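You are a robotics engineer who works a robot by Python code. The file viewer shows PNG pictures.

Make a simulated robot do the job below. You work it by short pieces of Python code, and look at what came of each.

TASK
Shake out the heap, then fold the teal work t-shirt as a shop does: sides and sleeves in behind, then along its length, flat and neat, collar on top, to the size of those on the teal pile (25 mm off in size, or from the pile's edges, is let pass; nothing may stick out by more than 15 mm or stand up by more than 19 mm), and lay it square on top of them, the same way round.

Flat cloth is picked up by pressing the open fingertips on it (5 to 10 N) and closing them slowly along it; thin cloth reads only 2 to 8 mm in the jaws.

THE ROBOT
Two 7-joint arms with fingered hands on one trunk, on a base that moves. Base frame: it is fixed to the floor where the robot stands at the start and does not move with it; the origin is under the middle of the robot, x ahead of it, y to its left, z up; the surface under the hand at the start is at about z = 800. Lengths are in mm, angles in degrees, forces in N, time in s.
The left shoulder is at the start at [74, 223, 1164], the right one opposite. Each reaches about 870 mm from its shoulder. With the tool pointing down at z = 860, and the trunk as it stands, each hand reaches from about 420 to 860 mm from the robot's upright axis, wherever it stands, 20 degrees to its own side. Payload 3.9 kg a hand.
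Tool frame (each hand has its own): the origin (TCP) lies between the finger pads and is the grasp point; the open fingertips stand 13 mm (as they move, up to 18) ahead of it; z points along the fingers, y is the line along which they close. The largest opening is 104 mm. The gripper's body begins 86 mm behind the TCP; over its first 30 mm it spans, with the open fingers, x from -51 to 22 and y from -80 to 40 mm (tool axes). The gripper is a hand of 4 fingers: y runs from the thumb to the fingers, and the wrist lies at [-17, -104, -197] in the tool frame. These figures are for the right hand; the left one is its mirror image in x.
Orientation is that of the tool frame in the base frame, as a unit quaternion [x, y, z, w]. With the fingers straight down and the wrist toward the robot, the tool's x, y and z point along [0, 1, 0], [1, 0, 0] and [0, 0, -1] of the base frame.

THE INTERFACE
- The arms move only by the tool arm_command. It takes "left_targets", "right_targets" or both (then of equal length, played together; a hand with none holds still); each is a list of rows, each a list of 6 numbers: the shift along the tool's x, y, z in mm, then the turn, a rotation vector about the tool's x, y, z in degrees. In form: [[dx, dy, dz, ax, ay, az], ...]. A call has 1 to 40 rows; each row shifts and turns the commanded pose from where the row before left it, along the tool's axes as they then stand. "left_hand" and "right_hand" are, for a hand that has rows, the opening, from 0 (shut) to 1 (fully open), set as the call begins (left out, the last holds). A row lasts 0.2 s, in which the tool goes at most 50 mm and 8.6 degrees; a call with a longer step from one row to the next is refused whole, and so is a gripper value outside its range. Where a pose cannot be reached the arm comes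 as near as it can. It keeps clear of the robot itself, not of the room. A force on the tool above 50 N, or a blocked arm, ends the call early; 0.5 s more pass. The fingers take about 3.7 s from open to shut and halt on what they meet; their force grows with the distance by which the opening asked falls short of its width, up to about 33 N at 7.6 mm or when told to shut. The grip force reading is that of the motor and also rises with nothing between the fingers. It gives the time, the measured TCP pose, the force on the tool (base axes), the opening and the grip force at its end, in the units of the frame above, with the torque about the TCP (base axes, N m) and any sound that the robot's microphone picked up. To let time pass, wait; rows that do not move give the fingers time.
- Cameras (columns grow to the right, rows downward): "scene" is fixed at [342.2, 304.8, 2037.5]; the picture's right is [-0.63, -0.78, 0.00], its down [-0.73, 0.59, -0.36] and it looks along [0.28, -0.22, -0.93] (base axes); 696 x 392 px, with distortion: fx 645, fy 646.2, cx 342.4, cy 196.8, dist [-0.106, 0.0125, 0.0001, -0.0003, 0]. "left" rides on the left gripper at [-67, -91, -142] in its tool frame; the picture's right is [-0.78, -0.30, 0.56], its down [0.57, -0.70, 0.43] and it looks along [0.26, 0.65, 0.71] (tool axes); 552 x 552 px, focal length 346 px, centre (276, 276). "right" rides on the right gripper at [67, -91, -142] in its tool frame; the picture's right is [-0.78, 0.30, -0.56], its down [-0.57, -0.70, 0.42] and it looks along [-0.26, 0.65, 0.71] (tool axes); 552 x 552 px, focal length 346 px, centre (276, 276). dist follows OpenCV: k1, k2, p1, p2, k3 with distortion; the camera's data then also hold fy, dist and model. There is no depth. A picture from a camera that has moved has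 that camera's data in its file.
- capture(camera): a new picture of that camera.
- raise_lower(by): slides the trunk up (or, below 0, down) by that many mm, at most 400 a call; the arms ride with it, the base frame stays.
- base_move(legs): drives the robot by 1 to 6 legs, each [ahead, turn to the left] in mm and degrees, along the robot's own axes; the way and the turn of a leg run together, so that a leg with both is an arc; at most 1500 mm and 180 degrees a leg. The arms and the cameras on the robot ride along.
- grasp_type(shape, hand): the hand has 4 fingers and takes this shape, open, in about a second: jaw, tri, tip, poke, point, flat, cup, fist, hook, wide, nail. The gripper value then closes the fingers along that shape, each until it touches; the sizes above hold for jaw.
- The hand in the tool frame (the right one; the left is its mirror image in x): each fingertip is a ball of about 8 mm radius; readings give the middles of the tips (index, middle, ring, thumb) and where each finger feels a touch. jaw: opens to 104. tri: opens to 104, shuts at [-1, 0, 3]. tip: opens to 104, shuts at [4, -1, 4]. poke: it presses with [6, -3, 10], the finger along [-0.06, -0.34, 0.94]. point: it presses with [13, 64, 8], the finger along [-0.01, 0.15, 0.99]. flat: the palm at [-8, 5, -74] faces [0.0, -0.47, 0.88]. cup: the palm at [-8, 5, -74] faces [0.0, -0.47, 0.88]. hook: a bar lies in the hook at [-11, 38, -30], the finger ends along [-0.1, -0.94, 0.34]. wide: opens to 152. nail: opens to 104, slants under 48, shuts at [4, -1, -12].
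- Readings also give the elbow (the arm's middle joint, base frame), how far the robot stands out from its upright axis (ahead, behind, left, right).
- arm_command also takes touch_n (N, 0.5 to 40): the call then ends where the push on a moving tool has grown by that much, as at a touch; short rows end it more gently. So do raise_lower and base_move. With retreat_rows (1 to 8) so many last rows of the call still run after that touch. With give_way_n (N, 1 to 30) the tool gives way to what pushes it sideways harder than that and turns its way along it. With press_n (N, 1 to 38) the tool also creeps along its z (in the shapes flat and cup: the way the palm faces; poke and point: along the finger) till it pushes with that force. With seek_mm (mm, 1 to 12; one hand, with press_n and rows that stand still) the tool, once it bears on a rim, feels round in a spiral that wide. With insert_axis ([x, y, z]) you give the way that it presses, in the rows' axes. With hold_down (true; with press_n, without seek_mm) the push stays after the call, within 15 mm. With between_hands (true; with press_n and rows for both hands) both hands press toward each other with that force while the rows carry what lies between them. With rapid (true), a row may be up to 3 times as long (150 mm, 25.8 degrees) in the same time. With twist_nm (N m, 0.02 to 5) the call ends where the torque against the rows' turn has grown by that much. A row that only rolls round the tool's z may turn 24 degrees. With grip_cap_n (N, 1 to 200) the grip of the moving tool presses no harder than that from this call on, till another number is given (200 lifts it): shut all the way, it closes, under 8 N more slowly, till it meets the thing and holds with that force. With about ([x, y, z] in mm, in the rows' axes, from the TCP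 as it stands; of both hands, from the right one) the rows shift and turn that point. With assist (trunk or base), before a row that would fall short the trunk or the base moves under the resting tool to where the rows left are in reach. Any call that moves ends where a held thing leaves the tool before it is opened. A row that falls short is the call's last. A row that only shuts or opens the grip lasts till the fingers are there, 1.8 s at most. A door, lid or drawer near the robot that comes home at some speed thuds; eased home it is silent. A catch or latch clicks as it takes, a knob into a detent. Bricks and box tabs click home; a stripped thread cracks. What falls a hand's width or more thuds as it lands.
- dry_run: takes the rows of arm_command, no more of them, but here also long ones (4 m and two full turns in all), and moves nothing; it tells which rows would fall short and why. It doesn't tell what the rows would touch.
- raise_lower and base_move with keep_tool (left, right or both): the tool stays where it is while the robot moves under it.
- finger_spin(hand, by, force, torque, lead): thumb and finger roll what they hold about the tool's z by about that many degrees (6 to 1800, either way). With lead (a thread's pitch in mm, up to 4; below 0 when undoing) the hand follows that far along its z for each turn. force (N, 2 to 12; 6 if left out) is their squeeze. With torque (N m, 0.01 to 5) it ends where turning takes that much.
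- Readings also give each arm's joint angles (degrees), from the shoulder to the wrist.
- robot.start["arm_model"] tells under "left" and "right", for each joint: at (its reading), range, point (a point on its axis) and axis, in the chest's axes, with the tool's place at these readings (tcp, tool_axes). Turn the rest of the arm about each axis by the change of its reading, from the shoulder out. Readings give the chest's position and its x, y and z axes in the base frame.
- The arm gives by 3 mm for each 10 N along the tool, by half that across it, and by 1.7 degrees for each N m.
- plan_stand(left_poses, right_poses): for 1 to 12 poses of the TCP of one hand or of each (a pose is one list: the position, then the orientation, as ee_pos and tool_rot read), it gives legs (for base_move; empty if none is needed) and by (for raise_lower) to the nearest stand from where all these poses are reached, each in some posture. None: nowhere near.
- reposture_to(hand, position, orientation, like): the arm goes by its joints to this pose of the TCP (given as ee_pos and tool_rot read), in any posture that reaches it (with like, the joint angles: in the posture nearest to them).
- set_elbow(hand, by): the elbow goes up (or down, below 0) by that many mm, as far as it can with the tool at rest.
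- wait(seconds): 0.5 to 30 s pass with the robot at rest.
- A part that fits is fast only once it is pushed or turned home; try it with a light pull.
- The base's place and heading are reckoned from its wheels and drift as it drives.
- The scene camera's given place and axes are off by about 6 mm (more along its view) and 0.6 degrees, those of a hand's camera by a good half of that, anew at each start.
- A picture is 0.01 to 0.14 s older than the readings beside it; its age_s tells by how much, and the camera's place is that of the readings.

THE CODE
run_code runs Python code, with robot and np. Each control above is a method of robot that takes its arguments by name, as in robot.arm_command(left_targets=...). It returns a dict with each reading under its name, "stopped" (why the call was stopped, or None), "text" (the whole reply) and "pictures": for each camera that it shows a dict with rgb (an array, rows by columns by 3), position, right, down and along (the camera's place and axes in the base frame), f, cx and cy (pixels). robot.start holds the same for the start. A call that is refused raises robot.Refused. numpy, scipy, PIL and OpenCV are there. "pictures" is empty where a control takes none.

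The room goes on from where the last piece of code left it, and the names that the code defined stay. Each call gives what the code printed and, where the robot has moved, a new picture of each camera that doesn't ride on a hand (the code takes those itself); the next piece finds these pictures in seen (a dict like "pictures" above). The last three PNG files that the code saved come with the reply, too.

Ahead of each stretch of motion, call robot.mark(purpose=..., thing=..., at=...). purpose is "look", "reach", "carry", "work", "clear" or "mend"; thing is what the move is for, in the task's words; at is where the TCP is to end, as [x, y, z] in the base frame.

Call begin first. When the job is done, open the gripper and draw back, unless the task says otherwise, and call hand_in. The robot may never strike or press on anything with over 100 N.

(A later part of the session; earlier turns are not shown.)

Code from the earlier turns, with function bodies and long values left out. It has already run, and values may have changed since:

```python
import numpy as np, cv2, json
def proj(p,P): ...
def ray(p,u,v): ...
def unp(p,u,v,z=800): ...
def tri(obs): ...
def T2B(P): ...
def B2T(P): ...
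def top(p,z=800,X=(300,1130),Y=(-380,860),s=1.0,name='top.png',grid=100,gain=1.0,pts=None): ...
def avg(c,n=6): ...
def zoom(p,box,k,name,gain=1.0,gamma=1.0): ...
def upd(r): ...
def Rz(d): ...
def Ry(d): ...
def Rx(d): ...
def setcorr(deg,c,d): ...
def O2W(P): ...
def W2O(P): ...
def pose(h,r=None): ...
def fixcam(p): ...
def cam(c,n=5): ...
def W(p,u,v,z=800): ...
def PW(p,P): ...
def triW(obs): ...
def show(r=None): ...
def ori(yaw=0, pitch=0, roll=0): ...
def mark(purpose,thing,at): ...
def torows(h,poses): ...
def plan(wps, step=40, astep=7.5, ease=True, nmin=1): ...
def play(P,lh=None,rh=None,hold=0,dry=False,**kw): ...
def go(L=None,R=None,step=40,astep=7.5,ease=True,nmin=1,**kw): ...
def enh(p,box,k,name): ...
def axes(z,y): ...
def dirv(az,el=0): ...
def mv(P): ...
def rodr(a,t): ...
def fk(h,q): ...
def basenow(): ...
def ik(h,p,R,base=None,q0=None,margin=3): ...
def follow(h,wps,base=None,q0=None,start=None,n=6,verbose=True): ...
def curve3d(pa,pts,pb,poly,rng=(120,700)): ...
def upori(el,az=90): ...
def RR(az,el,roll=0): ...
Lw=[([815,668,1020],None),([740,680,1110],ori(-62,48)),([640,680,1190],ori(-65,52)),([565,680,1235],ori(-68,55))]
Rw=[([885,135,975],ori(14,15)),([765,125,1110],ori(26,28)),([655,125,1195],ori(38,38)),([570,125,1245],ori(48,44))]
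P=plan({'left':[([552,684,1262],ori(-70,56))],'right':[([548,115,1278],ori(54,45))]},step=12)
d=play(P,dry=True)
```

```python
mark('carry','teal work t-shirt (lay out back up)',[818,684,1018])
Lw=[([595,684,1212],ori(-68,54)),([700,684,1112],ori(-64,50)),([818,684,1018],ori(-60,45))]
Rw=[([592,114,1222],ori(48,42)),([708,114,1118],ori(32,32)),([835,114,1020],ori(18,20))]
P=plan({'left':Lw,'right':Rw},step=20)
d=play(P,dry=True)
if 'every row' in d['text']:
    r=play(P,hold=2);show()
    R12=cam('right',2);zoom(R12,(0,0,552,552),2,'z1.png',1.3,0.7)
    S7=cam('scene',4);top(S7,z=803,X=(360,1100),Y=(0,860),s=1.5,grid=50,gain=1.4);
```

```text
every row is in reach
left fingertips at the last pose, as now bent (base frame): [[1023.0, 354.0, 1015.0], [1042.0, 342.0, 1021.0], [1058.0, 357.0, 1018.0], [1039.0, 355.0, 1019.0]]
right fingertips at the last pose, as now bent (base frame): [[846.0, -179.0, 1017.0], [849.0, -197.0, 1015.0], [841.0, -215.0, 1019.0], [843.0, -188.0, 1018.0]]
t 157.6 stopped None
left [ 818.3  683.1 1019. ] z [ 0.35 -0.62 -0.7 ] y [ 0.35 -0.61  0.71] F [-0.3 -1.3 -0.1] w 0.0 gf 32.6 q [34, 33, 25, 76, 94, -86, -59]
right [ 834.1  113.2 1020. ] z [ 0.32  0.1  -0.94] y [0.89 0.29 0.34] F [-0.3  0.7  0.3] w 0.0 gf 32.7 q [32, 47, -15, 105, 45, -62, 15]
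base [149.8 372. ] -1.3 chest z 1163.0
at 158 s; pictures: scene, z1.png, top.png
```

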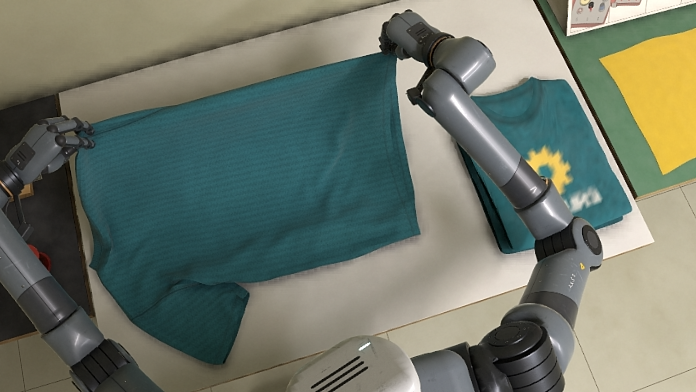

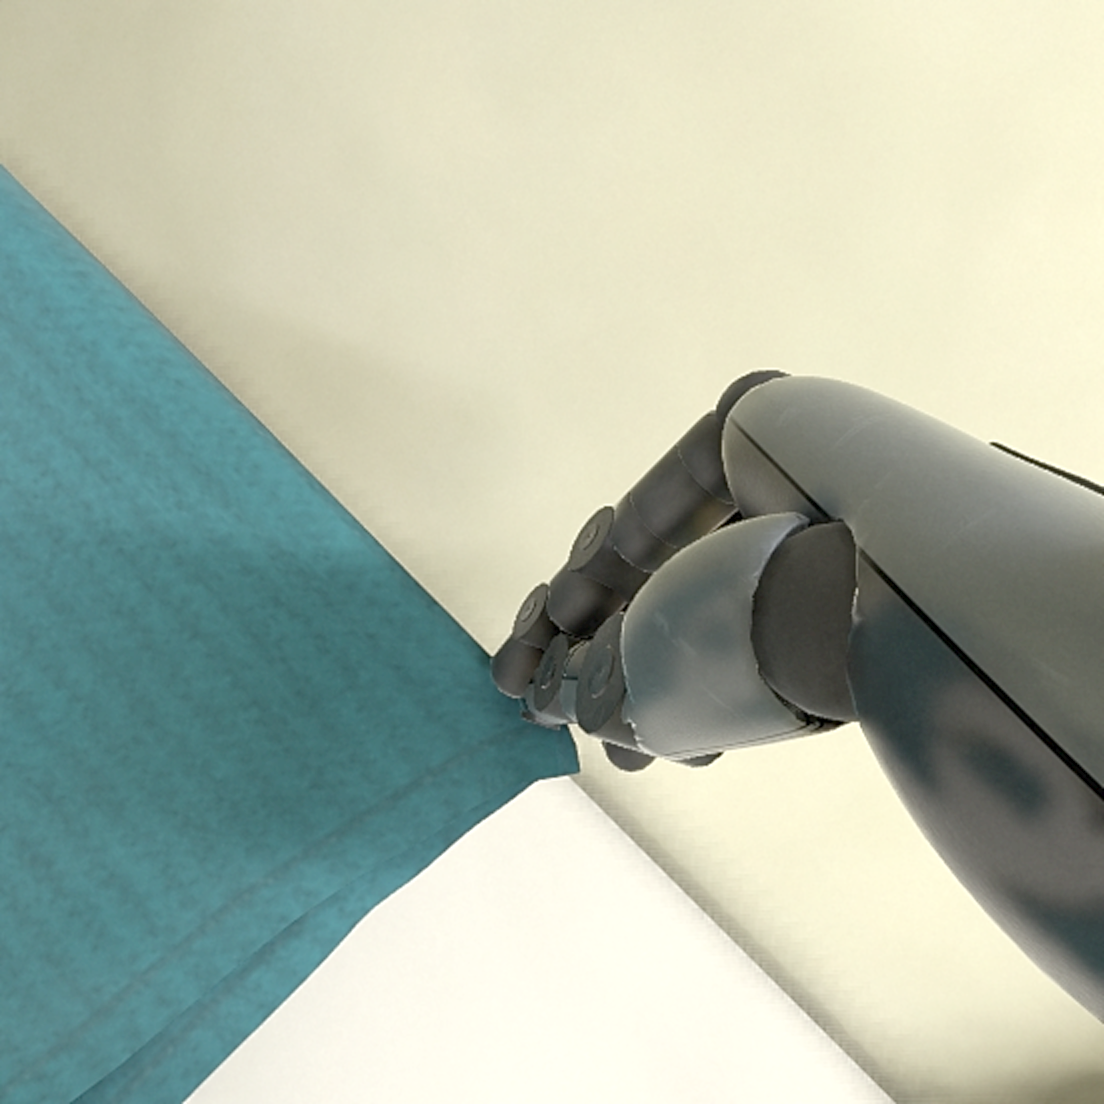

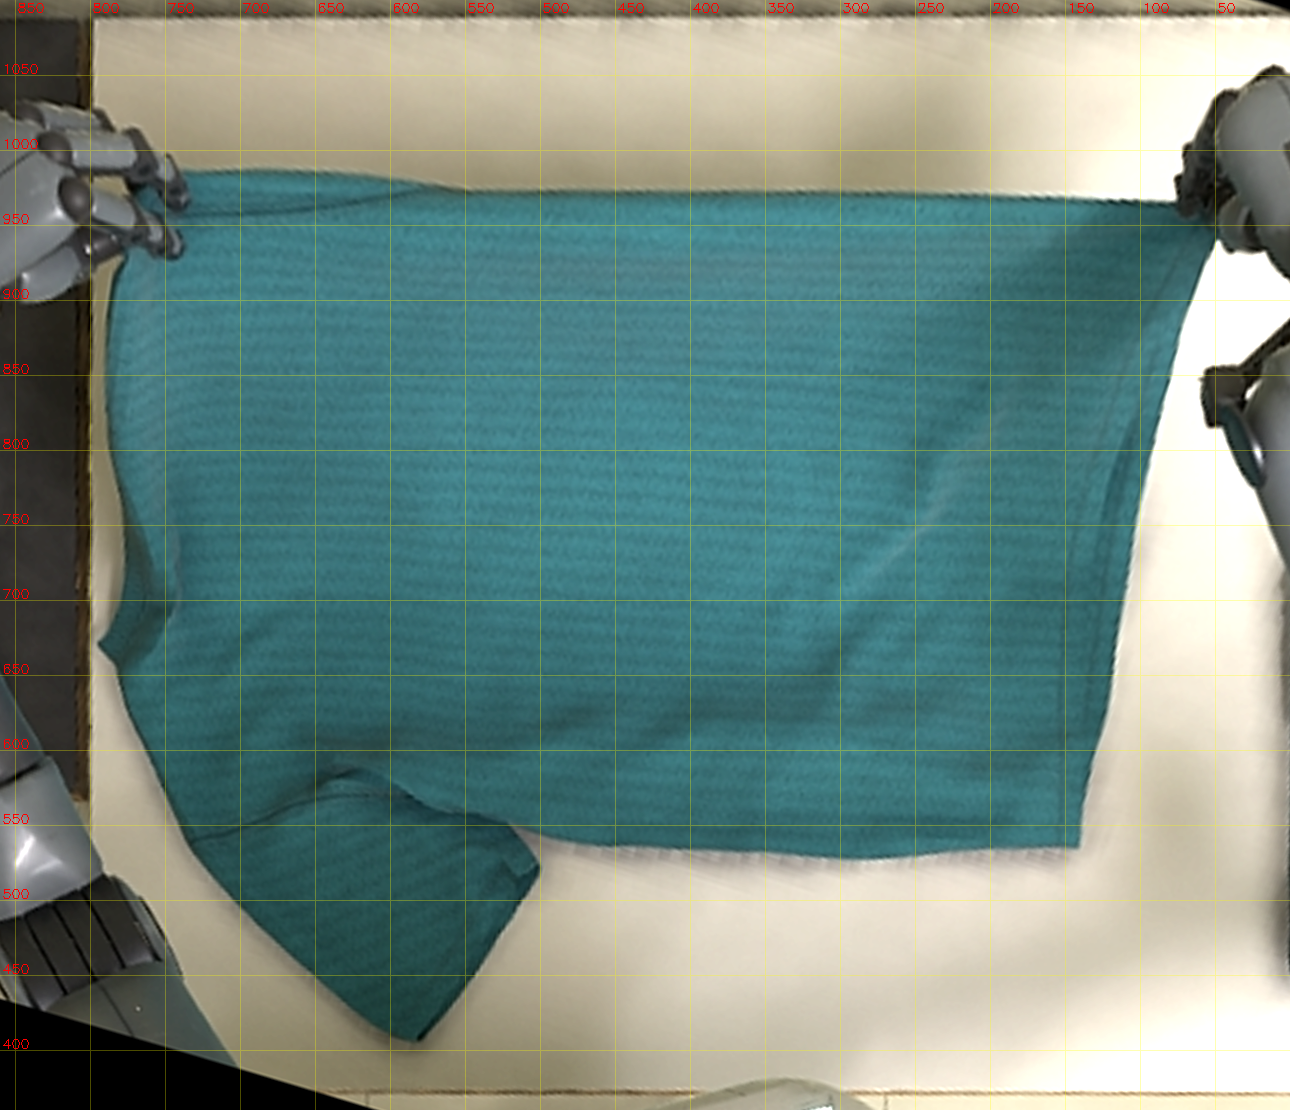

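```python
r=go(L=[([848,682,1012],None)],R=[([885,113,1012],None)],step=12,hold=2);show()
S7=cam('scene',4);top(S7,z=803,X=(360,1100),Y=(0,860),s=1.5,grid=50,gain=1.4);
```

```text
t 160.1 stopped None
left [ 848.4  682.4 1012.5] z [ 0.35 -0.61 -0.71] y [ 0.35 -0.61  0.71] F [-0.3 -1.4  0. ] w 0.0 gf 33.4 q [40, 34, 23, 65, 93, -86, -64]
right [ 884.8  112.8 1011.6] z [ 0.32  0.1  -0.94] y [0.89 0.29 0.34] F [-0.1  0.7 -0.1] w 0.0 gf 32.9 q [40, 44, -19, 92, 46, -58, 11]
base [149.8 372. ] -1.3 chest z 1163.0
at 160 s; pictures: scene, top.png
```

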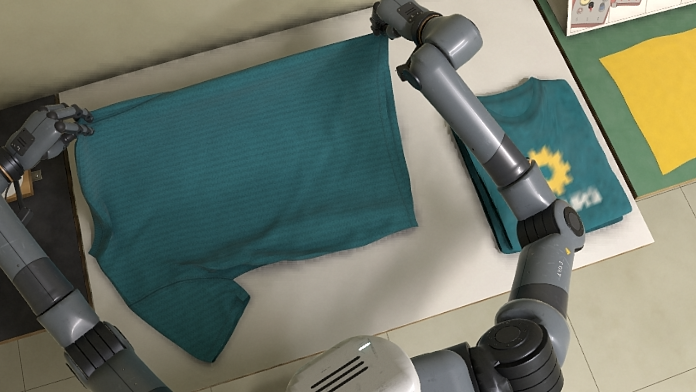

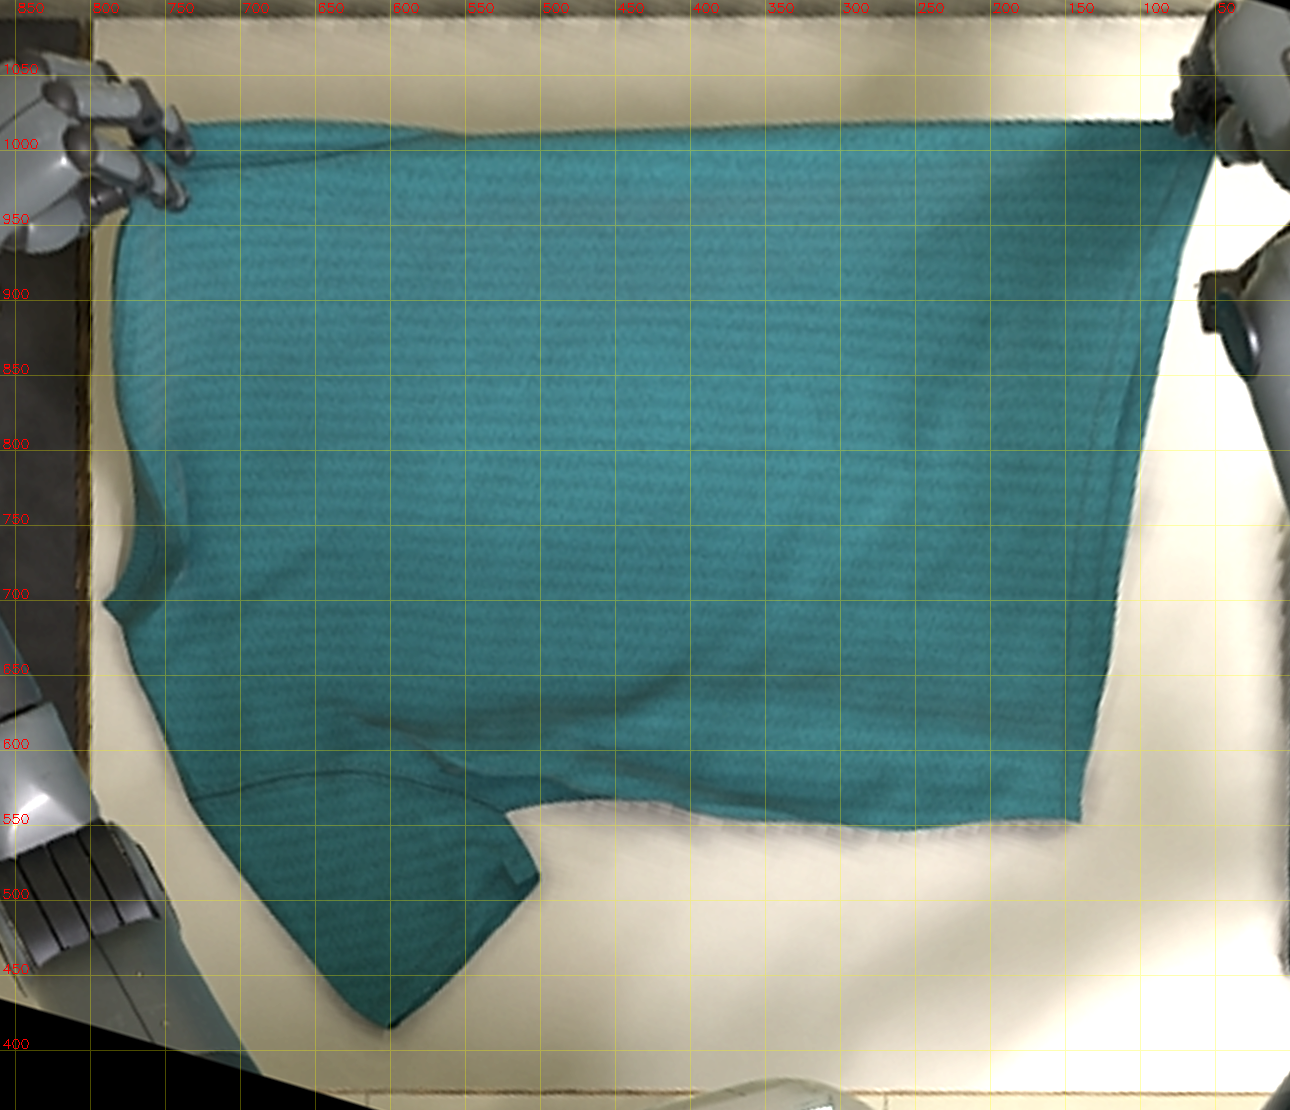

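```python
mark('work','teal work t-shirt (far sleeve)',[715,712,845])
Lw=[([852,700,990],None),([785,710,905],ori(-60,40)),([715,712,845],ori(-60,35))]
Rw=[([888,131,985],None),([870,148,930],ori(16,14)),([835,160,885],ori(14,10))]
P=plan({'left':Lw,'right':Rw},step=16)
print([round(np.linalg.norm(a[0]-b[0])) for a,b in zip(P['left'],P['right'])])
follow('left',Lw)
d=play(P,dry=True)
if 'every row' in d['text']:
    r=play(P,hold=1);show();print(O2W(r['left_elbow']))
    S7=cam('scene',4);top(S7,z=803,X=(360,1100),Y=(0,860),s=1.5,grid=50,gain=1.4);
    L12=cam('left',2);zoom(L12,(0,0,552,552),2,'z1.png',1.3,0.7)
```

```text
[571, 571, 570, 569, 568, 568, 569, 569, 569, 569, 568, 568, 567, 567, 567, 566]
Traceback (most recent call last):
  File "code64", line 7, in <module>
    follow('left',Lw)
    ~~~~~~^^^^^^^^^^^
  File "code28", line 36, in follow
    sl=Slerp([0,1],Rot.from_matrix([R,R_]));w=0
                   ~~~~~~~~~~~~~~~^^^^^^^^
ValueError: setting an array element with a sequence. The requested array has an inhomogeneous shape after 1 dimensions. The detected shape was (2,) + inhomogeneous part.
at 160 s; pictures: none, as the robot has not moved
```

```python
Lw[0]=(Lw[0][0],ori(-60,45))
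follow('left',Lw)
P=plan({'left':Lw,'right':Rw},step=16)
d=play(P,dry=True)
if 'every row' in d['text']:
    r=play(P,hold=1);show();print(O2W(r['left_elbow']))
    S7=cam('scene',4);top(S7,z=803,X=(360,1100),Y=(0,860),s=1.5,grid=50,gain=1.4);
    L12=cam('left',2);zoom(L12,(0,0,552,552),2,'z1.png',1.3,0.7)
```

```text
left [852. 700. 990.] err 0/0 [ 42  35  23  57  93 -87 -69] elb [ 445.  736. 1024.] wr [ 760.  893. 1055.]
left [785. 710. 905.] err 0/0 [ 26  32  24  72  93 -87 -70] elb [381. 740. 963.] wr [696. 897. 988.]
left [715. 712. 845.] err 0/0 [ 11  29  25  85  92 -87 -71] elb [314. 738. 926.] wr [630. 892. 946.]
every row is in reach
left fingertips at the last pose, as now bent (base frame): [[936.0, 417.0, 841.0], [955.0, 404.0, 844.0], [971.0, 420.0, 844.0], [952.0, 417.0, 844.0]]
right fingertips at the last pose, as now bent (base frame): [[864.0, -135.0, 882.0], [866.0, -154.0, 878.0], [857.0, -171.0, 884.0], [860.0, -145.0, 883.0]]
t 164.2 stopped None
left [715.  711.  844.6] z [ 0.29 -0.5  -0.82] y [ 0.41 -0.7   0.58] F [-0.1 -1.   0.4] w 0.0 gf 32.8 q [11, 28, 26, 86, 92, -87, -71]
right [835.1 160.2 885.2] z [ 0.17  0.04 -0.98] y [0.95 0.24 0.18] F [0.1 0.  0.1] w 0.0 gf 32.9 q [30, 37, -27, 96, 31, -60, 22]
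base [149.8 372. ] -1.3 chest z 1163.0
[312.81463664 733.82053195 924.1       ]
at 164 s; pictures: scene, top.png, z1.png
```

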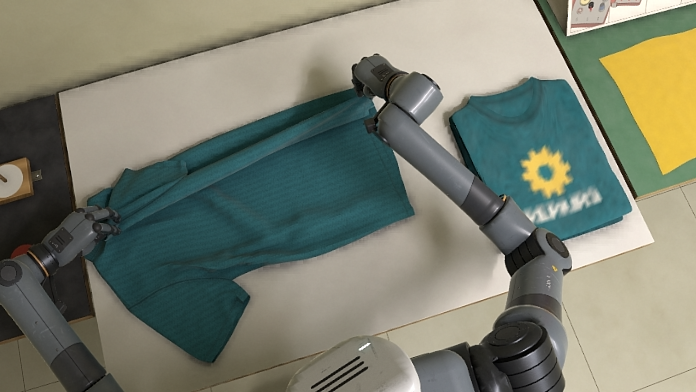

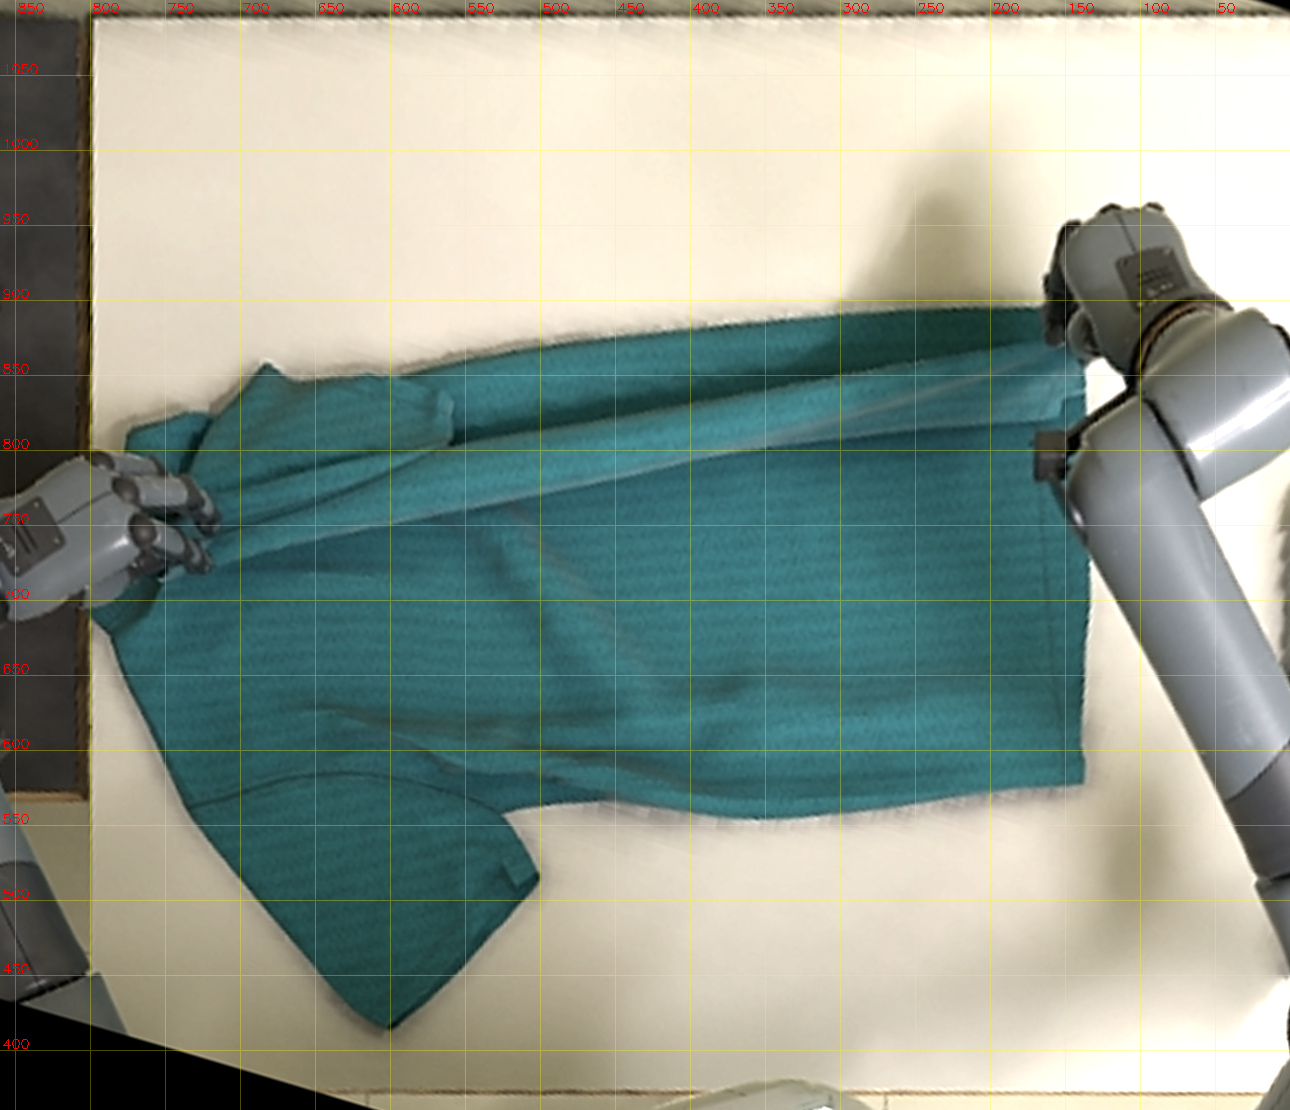

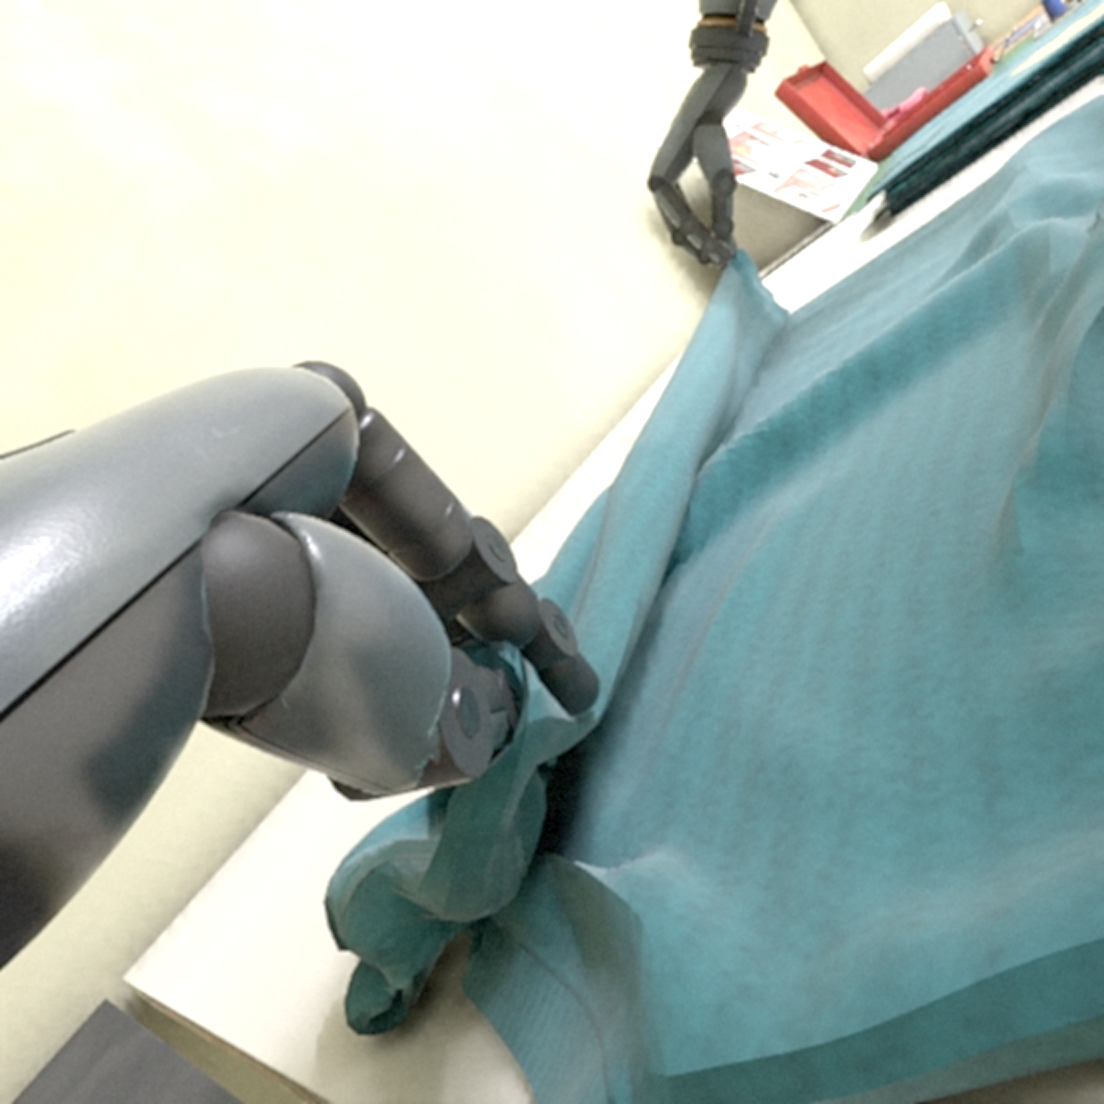

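```python
r=go(L=[([715,709,832],None)],R=[([840,170,860],None)],step=12)
mark('reach','teal work t-shirt (far sleeve end)',[850,675,820])
pl,Rl=pose('left')
r=upd(robot.arm_command(left_targets=[[0]*6]*3,left_hand=0.3))
P=plan({'left':[(pl+[-8,45,25],None),([760,745,900],ori(-45,25)),([830,690,900],ori(-25,8))]},step=25)
d=play(P,dry=True)
if 'every row' in d['text']:
    r=play(P);show()
    S7=cam('scene',4);top(S7,z=803,X=(360,1100),Y=(0,860),s=1.5,grid=50,gain=1.4);
    L12=cam('left',3);zoom(L12,(0,0,552,552),2,'z1.png',1.3,0.7)
```

```text
every row is in reach
left fingertips at the last pose, as now bent (base frame): [[1051.0, 331.0, 899.0], [1066.0, 345.0, 899.0], [1081.0, 359.0, 902.0], [1024.0, 372.0, 893.0]]
t 169.5 stopped None
left [830.  688.8 899.2] z [ 0.13 -0.06 -0.99] y [ 0.9  -0.42  0.14] F [-0.3 -0.4  0.1] w 32.1 gf 0.1 q [26, 32, 2, 90, 46, -73, -16]
right [840.2 170.7 860.4] z [ 0.17  0.04 -0.98] y [0.95 0.24 0.18] F [ 0.1 -0.3  0.2] w 0.0 gf 32.4 q [30, 35, -29, 93, 28, -57, 23]
base [149.8 372. ] -1.3 chest z 1163.0
at 170 s; pictures: scene, top.png, z1.png
```

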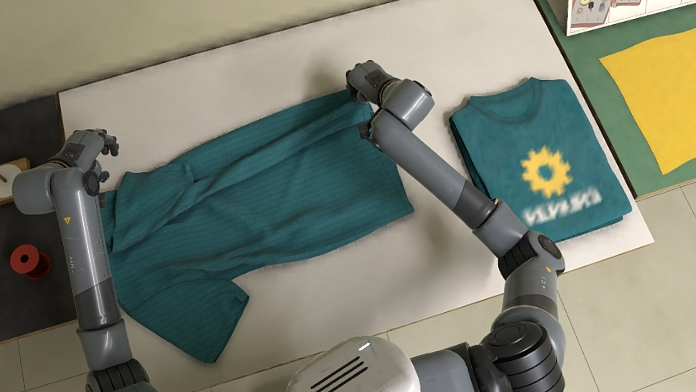

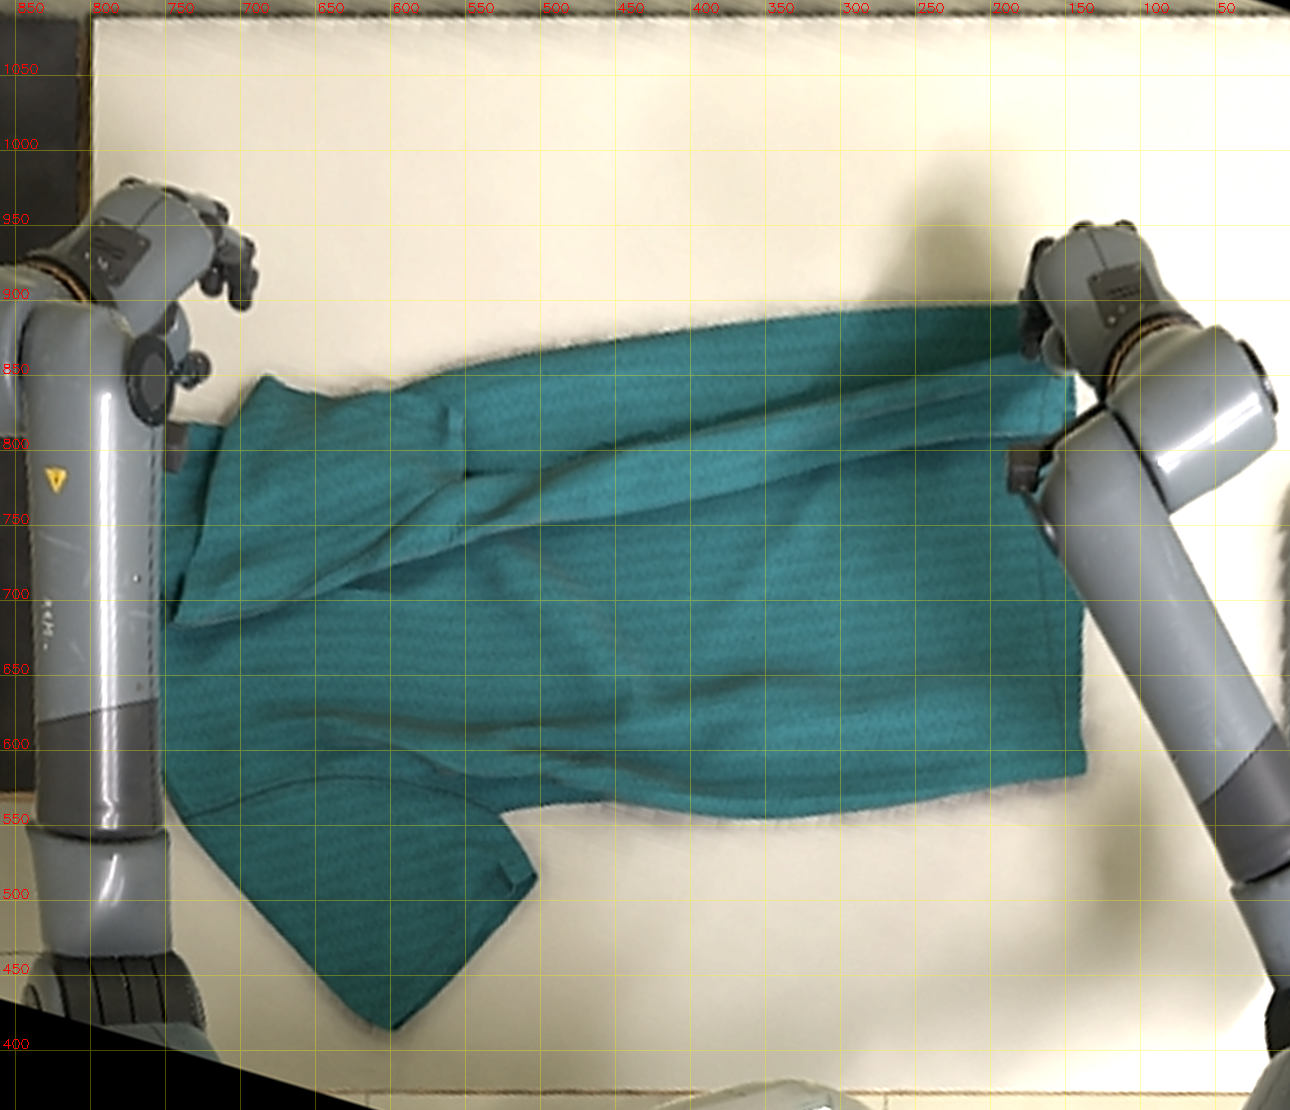

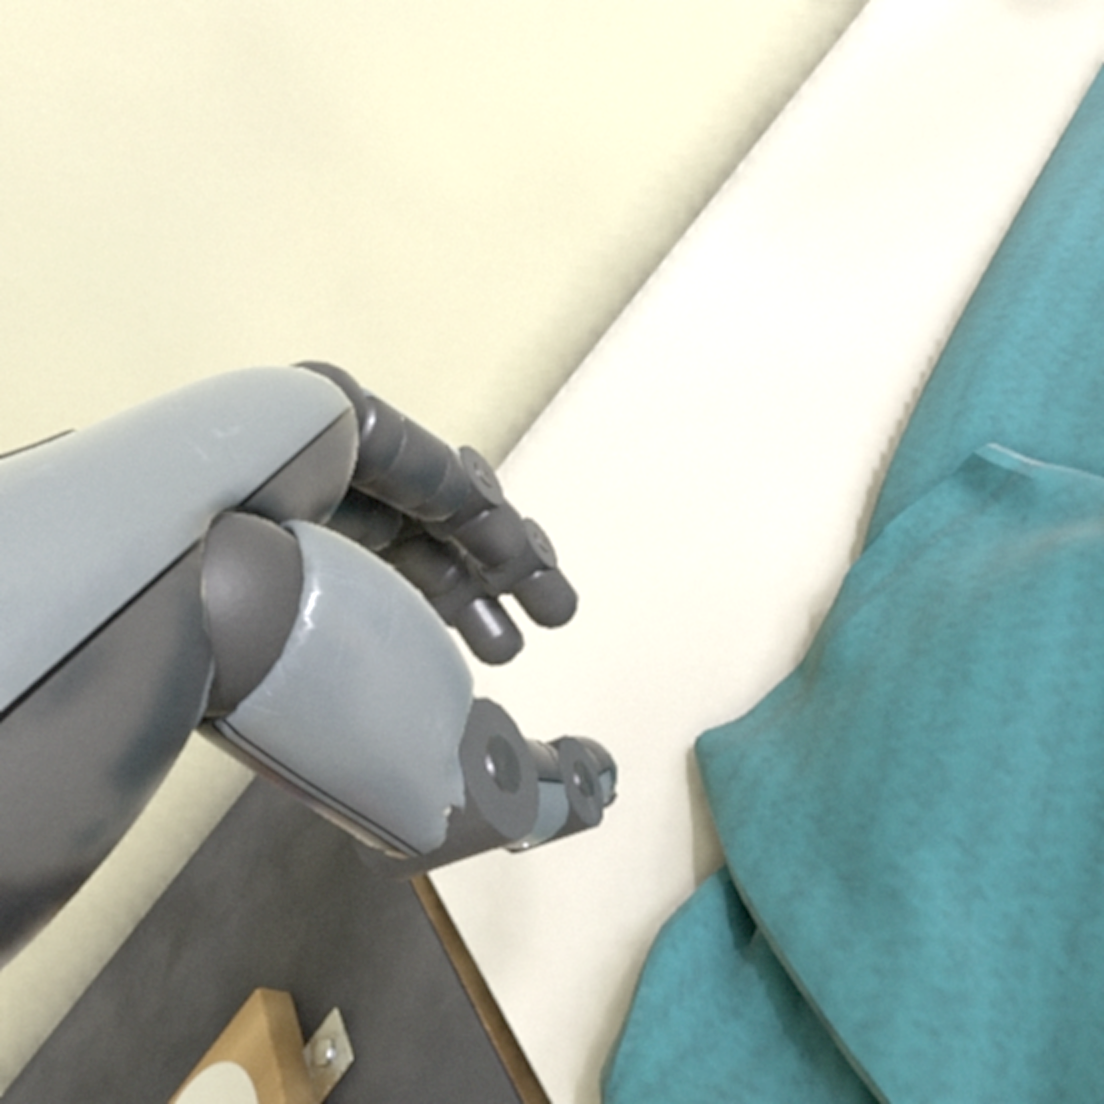

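```python
a=PW(S7,[850,682,803]);print(a,triW([(S7,*a),(L12,349,369)]))
a=PW(S7,[828,562,803]);print(triW([(S7,*a),(L12,493,223)]))
a=PW(S7,[817,712,803]);print(triW([(S7,*a),(L12,363,433)]))
top(L12,z=808,X=(740,900),Y=(560,790),s=5,grid=20,gain=1.5,name='z1.png');top(S7,z=808,X=(740,900),Y=(560,790),s=5,grid=20,gain=1.5,name='z2.png');
```

```text
[126.59762093 171.11856023] (array([840.3, 677.8, 819.8]), [array([0.3, 0.3]), array([-1.3, -0.2])])
(array([806.4, 557. , 842. ]), [array([0.3, 0.8]), array([-3. , -1.2])])
(array([784.8, 696.6, 864.8]), [array([0.3, 0.7]), array([-2.7, -2.1])])
at 170 s; pictures: z1.png, z2.png
```

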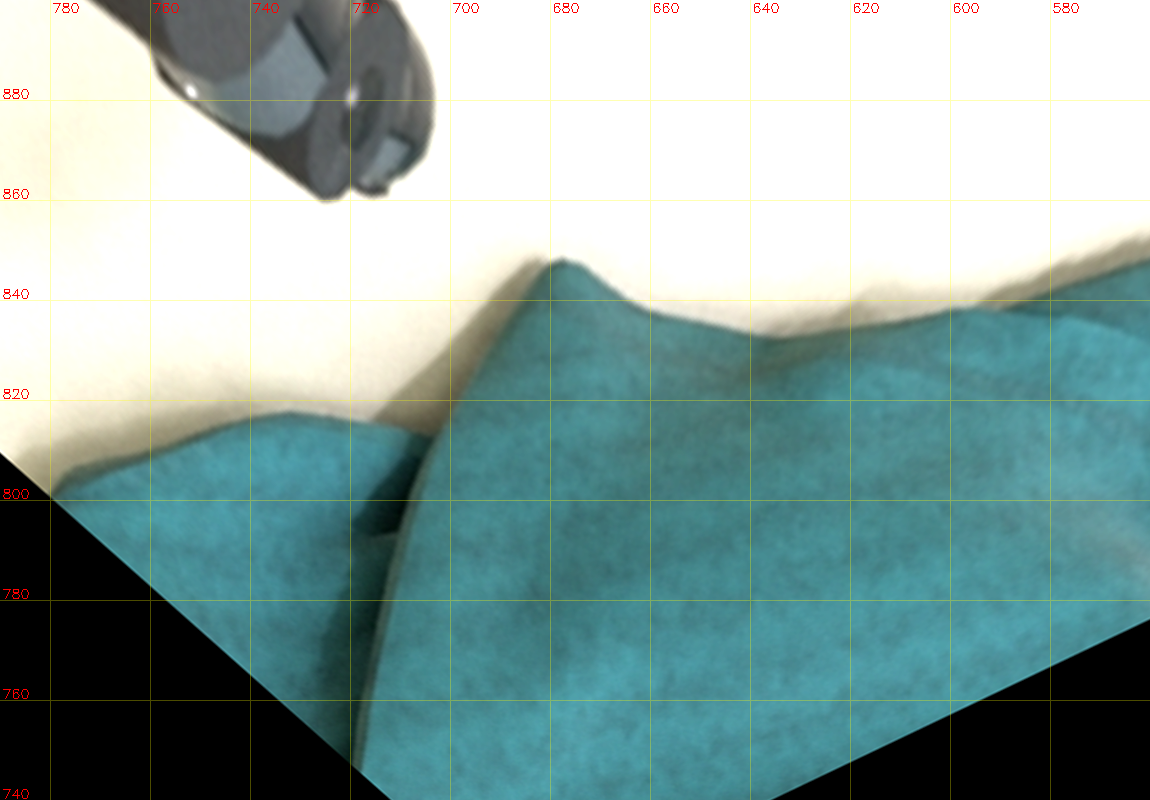

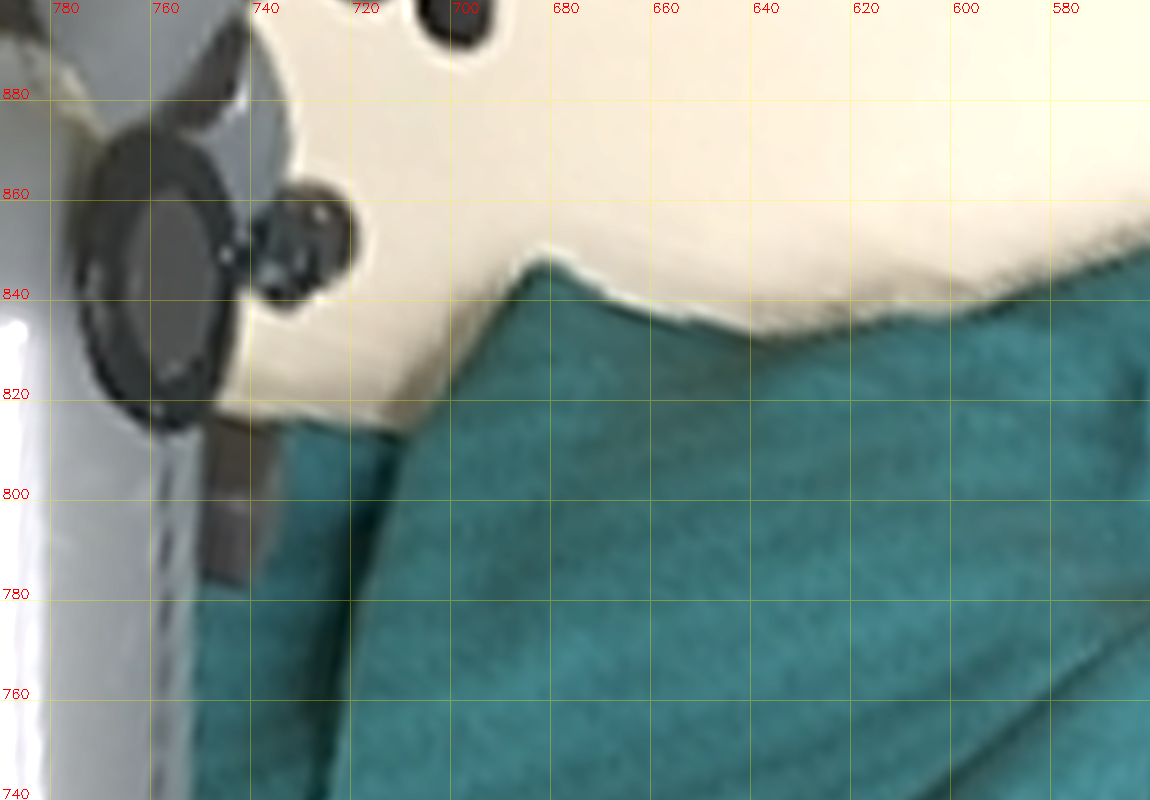

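```python
P=plan({'left':[([830,684,836],ori(-72,3))]},step=20);d=play(P,dry=True)
if 'every row' in d['text']:
    r=play(P,lh=0.3)
    r=go(L=[([830,683,806],None)],step=2.5,ease=False,touch_n=2.5);show()
    L12=cam('left',3);zoom(L12,(170,250,410,490),4,'z1.png',1.3,0.7)
```

```text
every row is in reach
left fingertips at the last pose, as now bent (base frame): [[1029.0, 327.0, 834.0], [1049.0, 325.0, 834.0], [1070.0, 324.0, 837.0], [1041.0, 374.0, 833.0]]
STOP stopped in row 13 (left hand): the force on the tool changed by as much as was asked; the commanded pose now lies on the row's line, as far along as the tool got
t 174.7 stopped stopped in row 13 (left hand): the force on the tool changed by as much as was asked; the commanded pose now lies on the row's line, as far along as the tool got
left [830.3 682.7 809.8] z [ 0.01 -0.05 -1.  ] y [ 0.31 -0.95  0.05] F [ 0.  -0.3  0.7] w 32.1 gf 0.0 q [49, 33, -7, 44, 72, -85, -77]
right [840.1 170.5 860.4] z [ 0.17  0.04 -0.98] y [0.95 0.24 0.18] F [ 0.  -0.3  0.3] w 0.0 gf 33.3 q [30, 35, -29, 93, 28, -57, 23]
base [149.8 372. ] -1.3 chest z 1162.9
at 175 s; pictures: scene, z1.png
```

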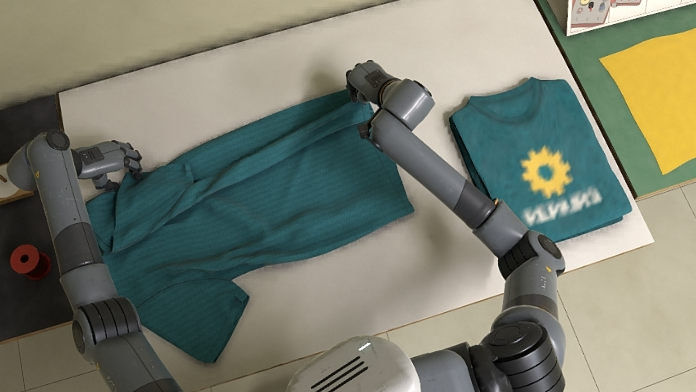

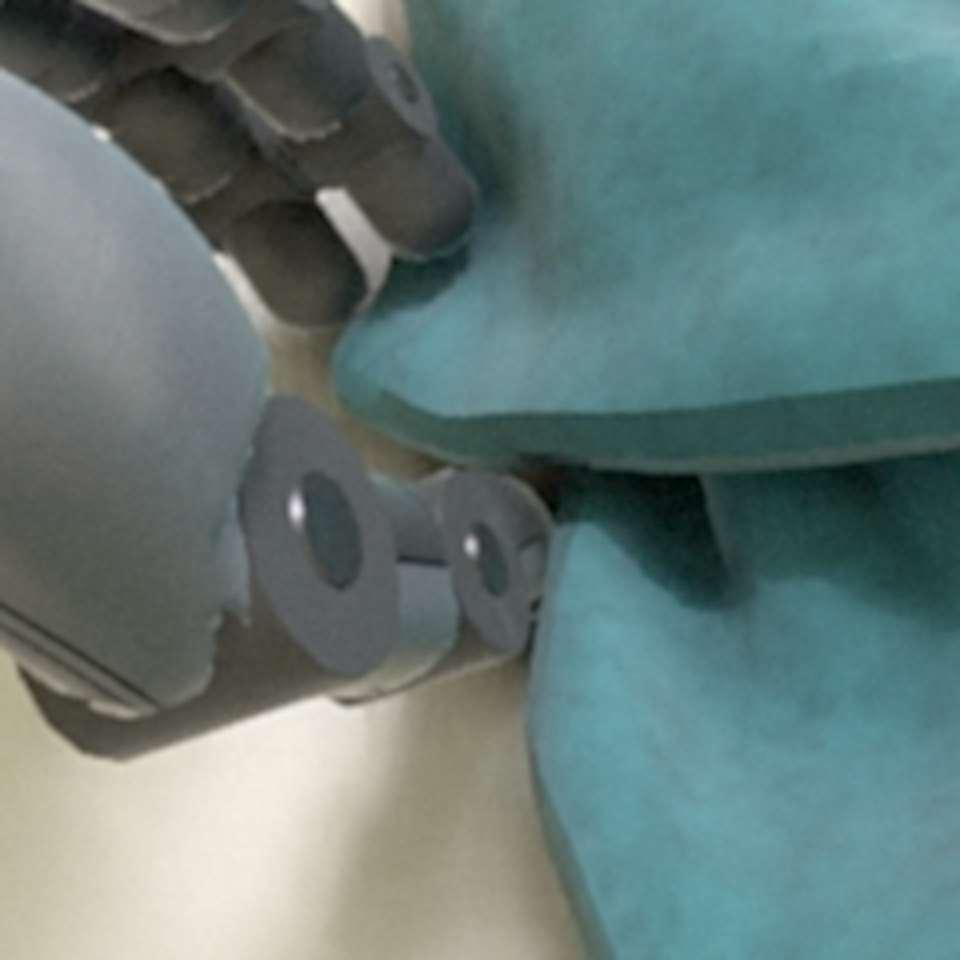

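```python
r=upd(robot.arm_command(left_targets=[[0]*6]*7,left_hand=0.0,press_n=3));show()
L12=cam('left',3);zoom(L12,(170,250,410,490),4,'z1.png',1.3,0.7)
mark('work','teal work t-shirt (far side and sleeve)',[700,610,830])
r=go(L=[([845,678,860],ori(-66,5))],step=14);show()
L12=cam('left',3);zoom(L12,(0,0,552,552),2,'z2.png',1.3,0.7);
```

```text
t 178.1 stopped None
left [830.4 682.1 809.7] z [ 0.01 -0.05 -1.  ] y [ 0.31 -0.95  0.05] F [-0.3 -0.1  3.4] w 0.0 gf 33.4 q [49, 33, -7, 44, 72, -85, -77]
right [839.9 170.5 860.6] z [ 0.17  0.04 -0.98] y [0.95 0.24 0.18] F [ 0.1 -0.3  0.5] w 0.0 gf 33.1 q [30, 35, -29, 93, 28, -57, 23]
base [149.8 372. ] -1.3 chest z 1163.0
t 179.5 stopped None
left [844.5 678.6 859.1] z [ 0.03 -0.08 -1.  ] y [ 0.41 -0.91  0.09] F [-0.4  0.3  0.1] w 0.0 gf 33.5 q [48, 35, -4, 52, 72, -85, -66]
right [840.3 170.5 860.3] z [ 0.17  0.04 -0.98] y [0.95 0.24 0.18] F [ 0.1 -0.2  0.1] w 0.0 gf 33.3 q [30, 35, -29, 93, 28, -57, 23]
base [149.8 372. ] -1.3 chest z 1163.0
at 179 s; pictures: scene, z1.png, z2.png
```

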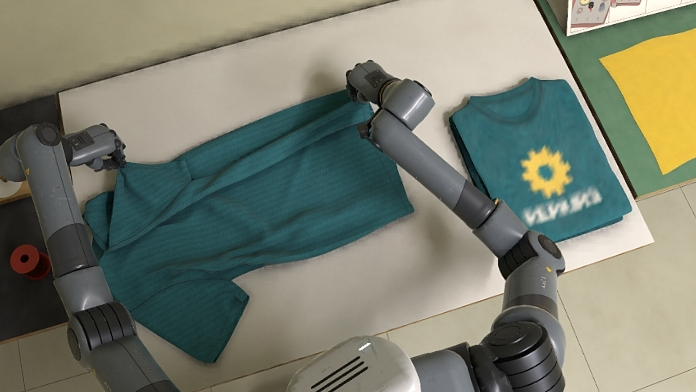

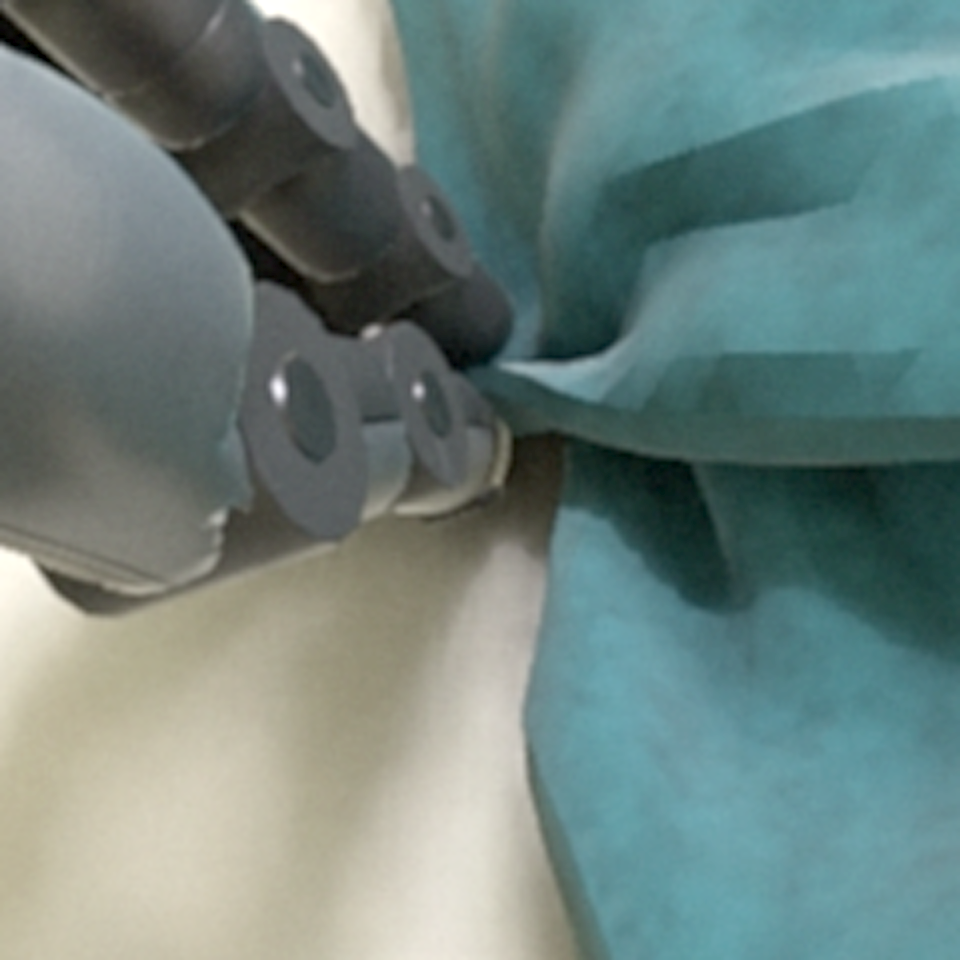

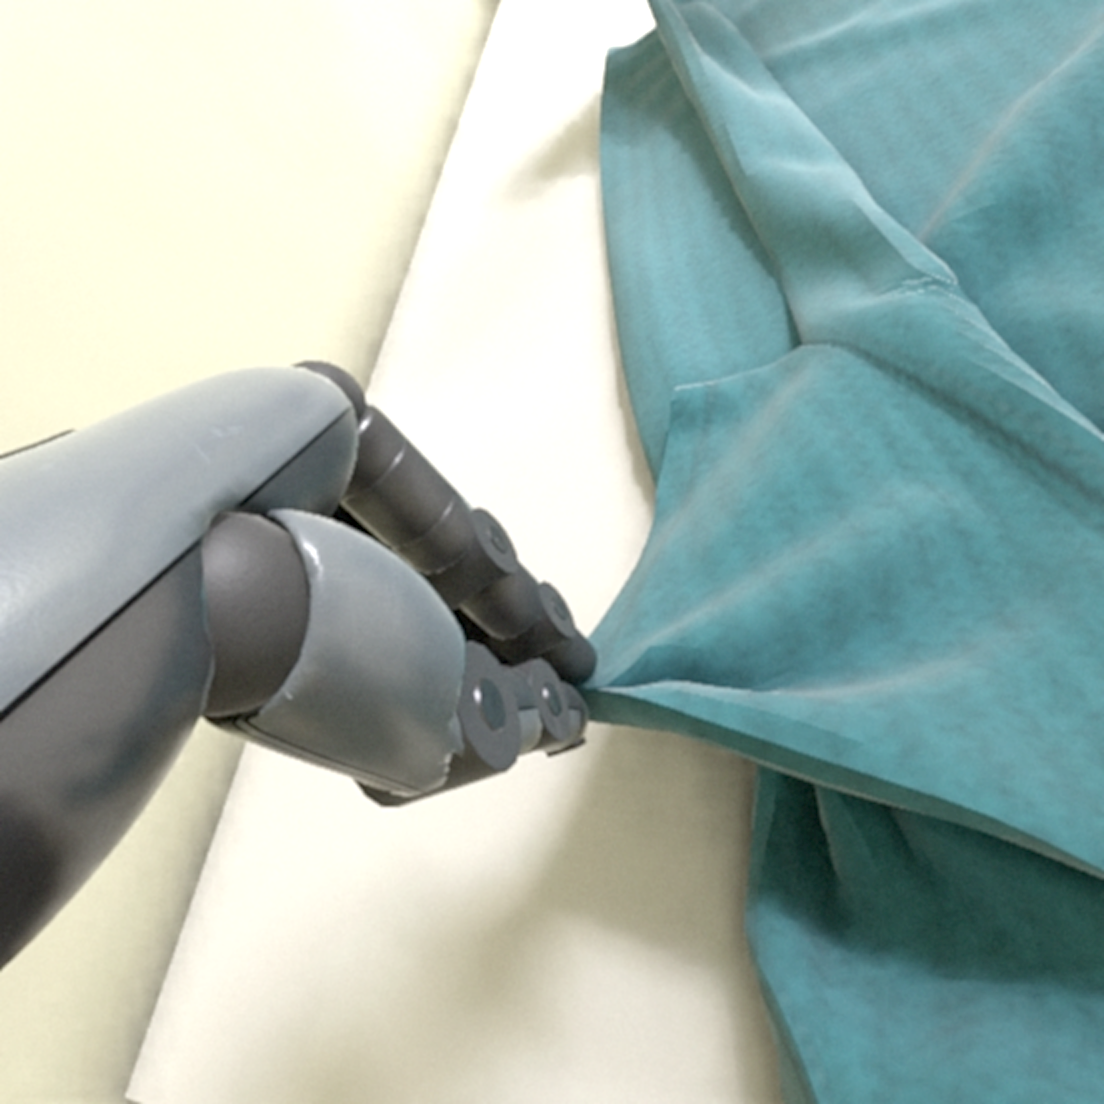

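```python
Lw=[([895,655,935],ori(-48,16)),([975,618,985],ori(-25,30))]
Rw=[([900,168,895],ori(12,10)),([965,165,890],ori(8,14))]
P=plan({'left':Lw,'right':Rw},step=16)
d=play(P,dry=True)
if 'every row' in d['text']:
    r=play(P,hold=1);show()
    S7=cam('scene',4);top(S7,z=803,X=(360,1100),Y=(0,860),s=1.5,grid=50,gain=1.4);
    L12=cam('left',3);zoom(L12,(0,0,552,552),2,'z1.png',1.3,0.7)
```

```text
every row is in reach
left fingertips at the last pose, as now bent (base frame): [[1151.0, 226.0, 984.0], [1157.0, 246.0, 982.0], [1173.0, 255.0, 985.0], [1149.0, 241.0, 980.0]]
right fingertips at the last pose, as now bent (base frame): [[986.0, -177.0, 886.0], [988.0, -196.0, 884.0], [977.0, -212.0, 889.0], [984.0, -187.0, 888.0]]
t 182.8 stopped None
left [975.1 616.9 986.2] z [ 0.46 -0.2  -0.86] y [ 0.78 -0.37  0.5 ] F [-0.1  0.2  0.3] w 0.0 gf 32.8 q [47, 25, 0, 67, 48, -50, -24]
right [964.5 165.4 890.1] z [ 0.24  0.04 -0.97] y [0.96 0.14 0.24] F [-0.  -0.2  0.2] w 0.0 gf 32.7 q [52, 25, -31, 57, 30, -46, 20]
base [149.8 372. ] -1.3 chest z 1162.9
at 183 s; pictures: scene, top.png, z1.png
```

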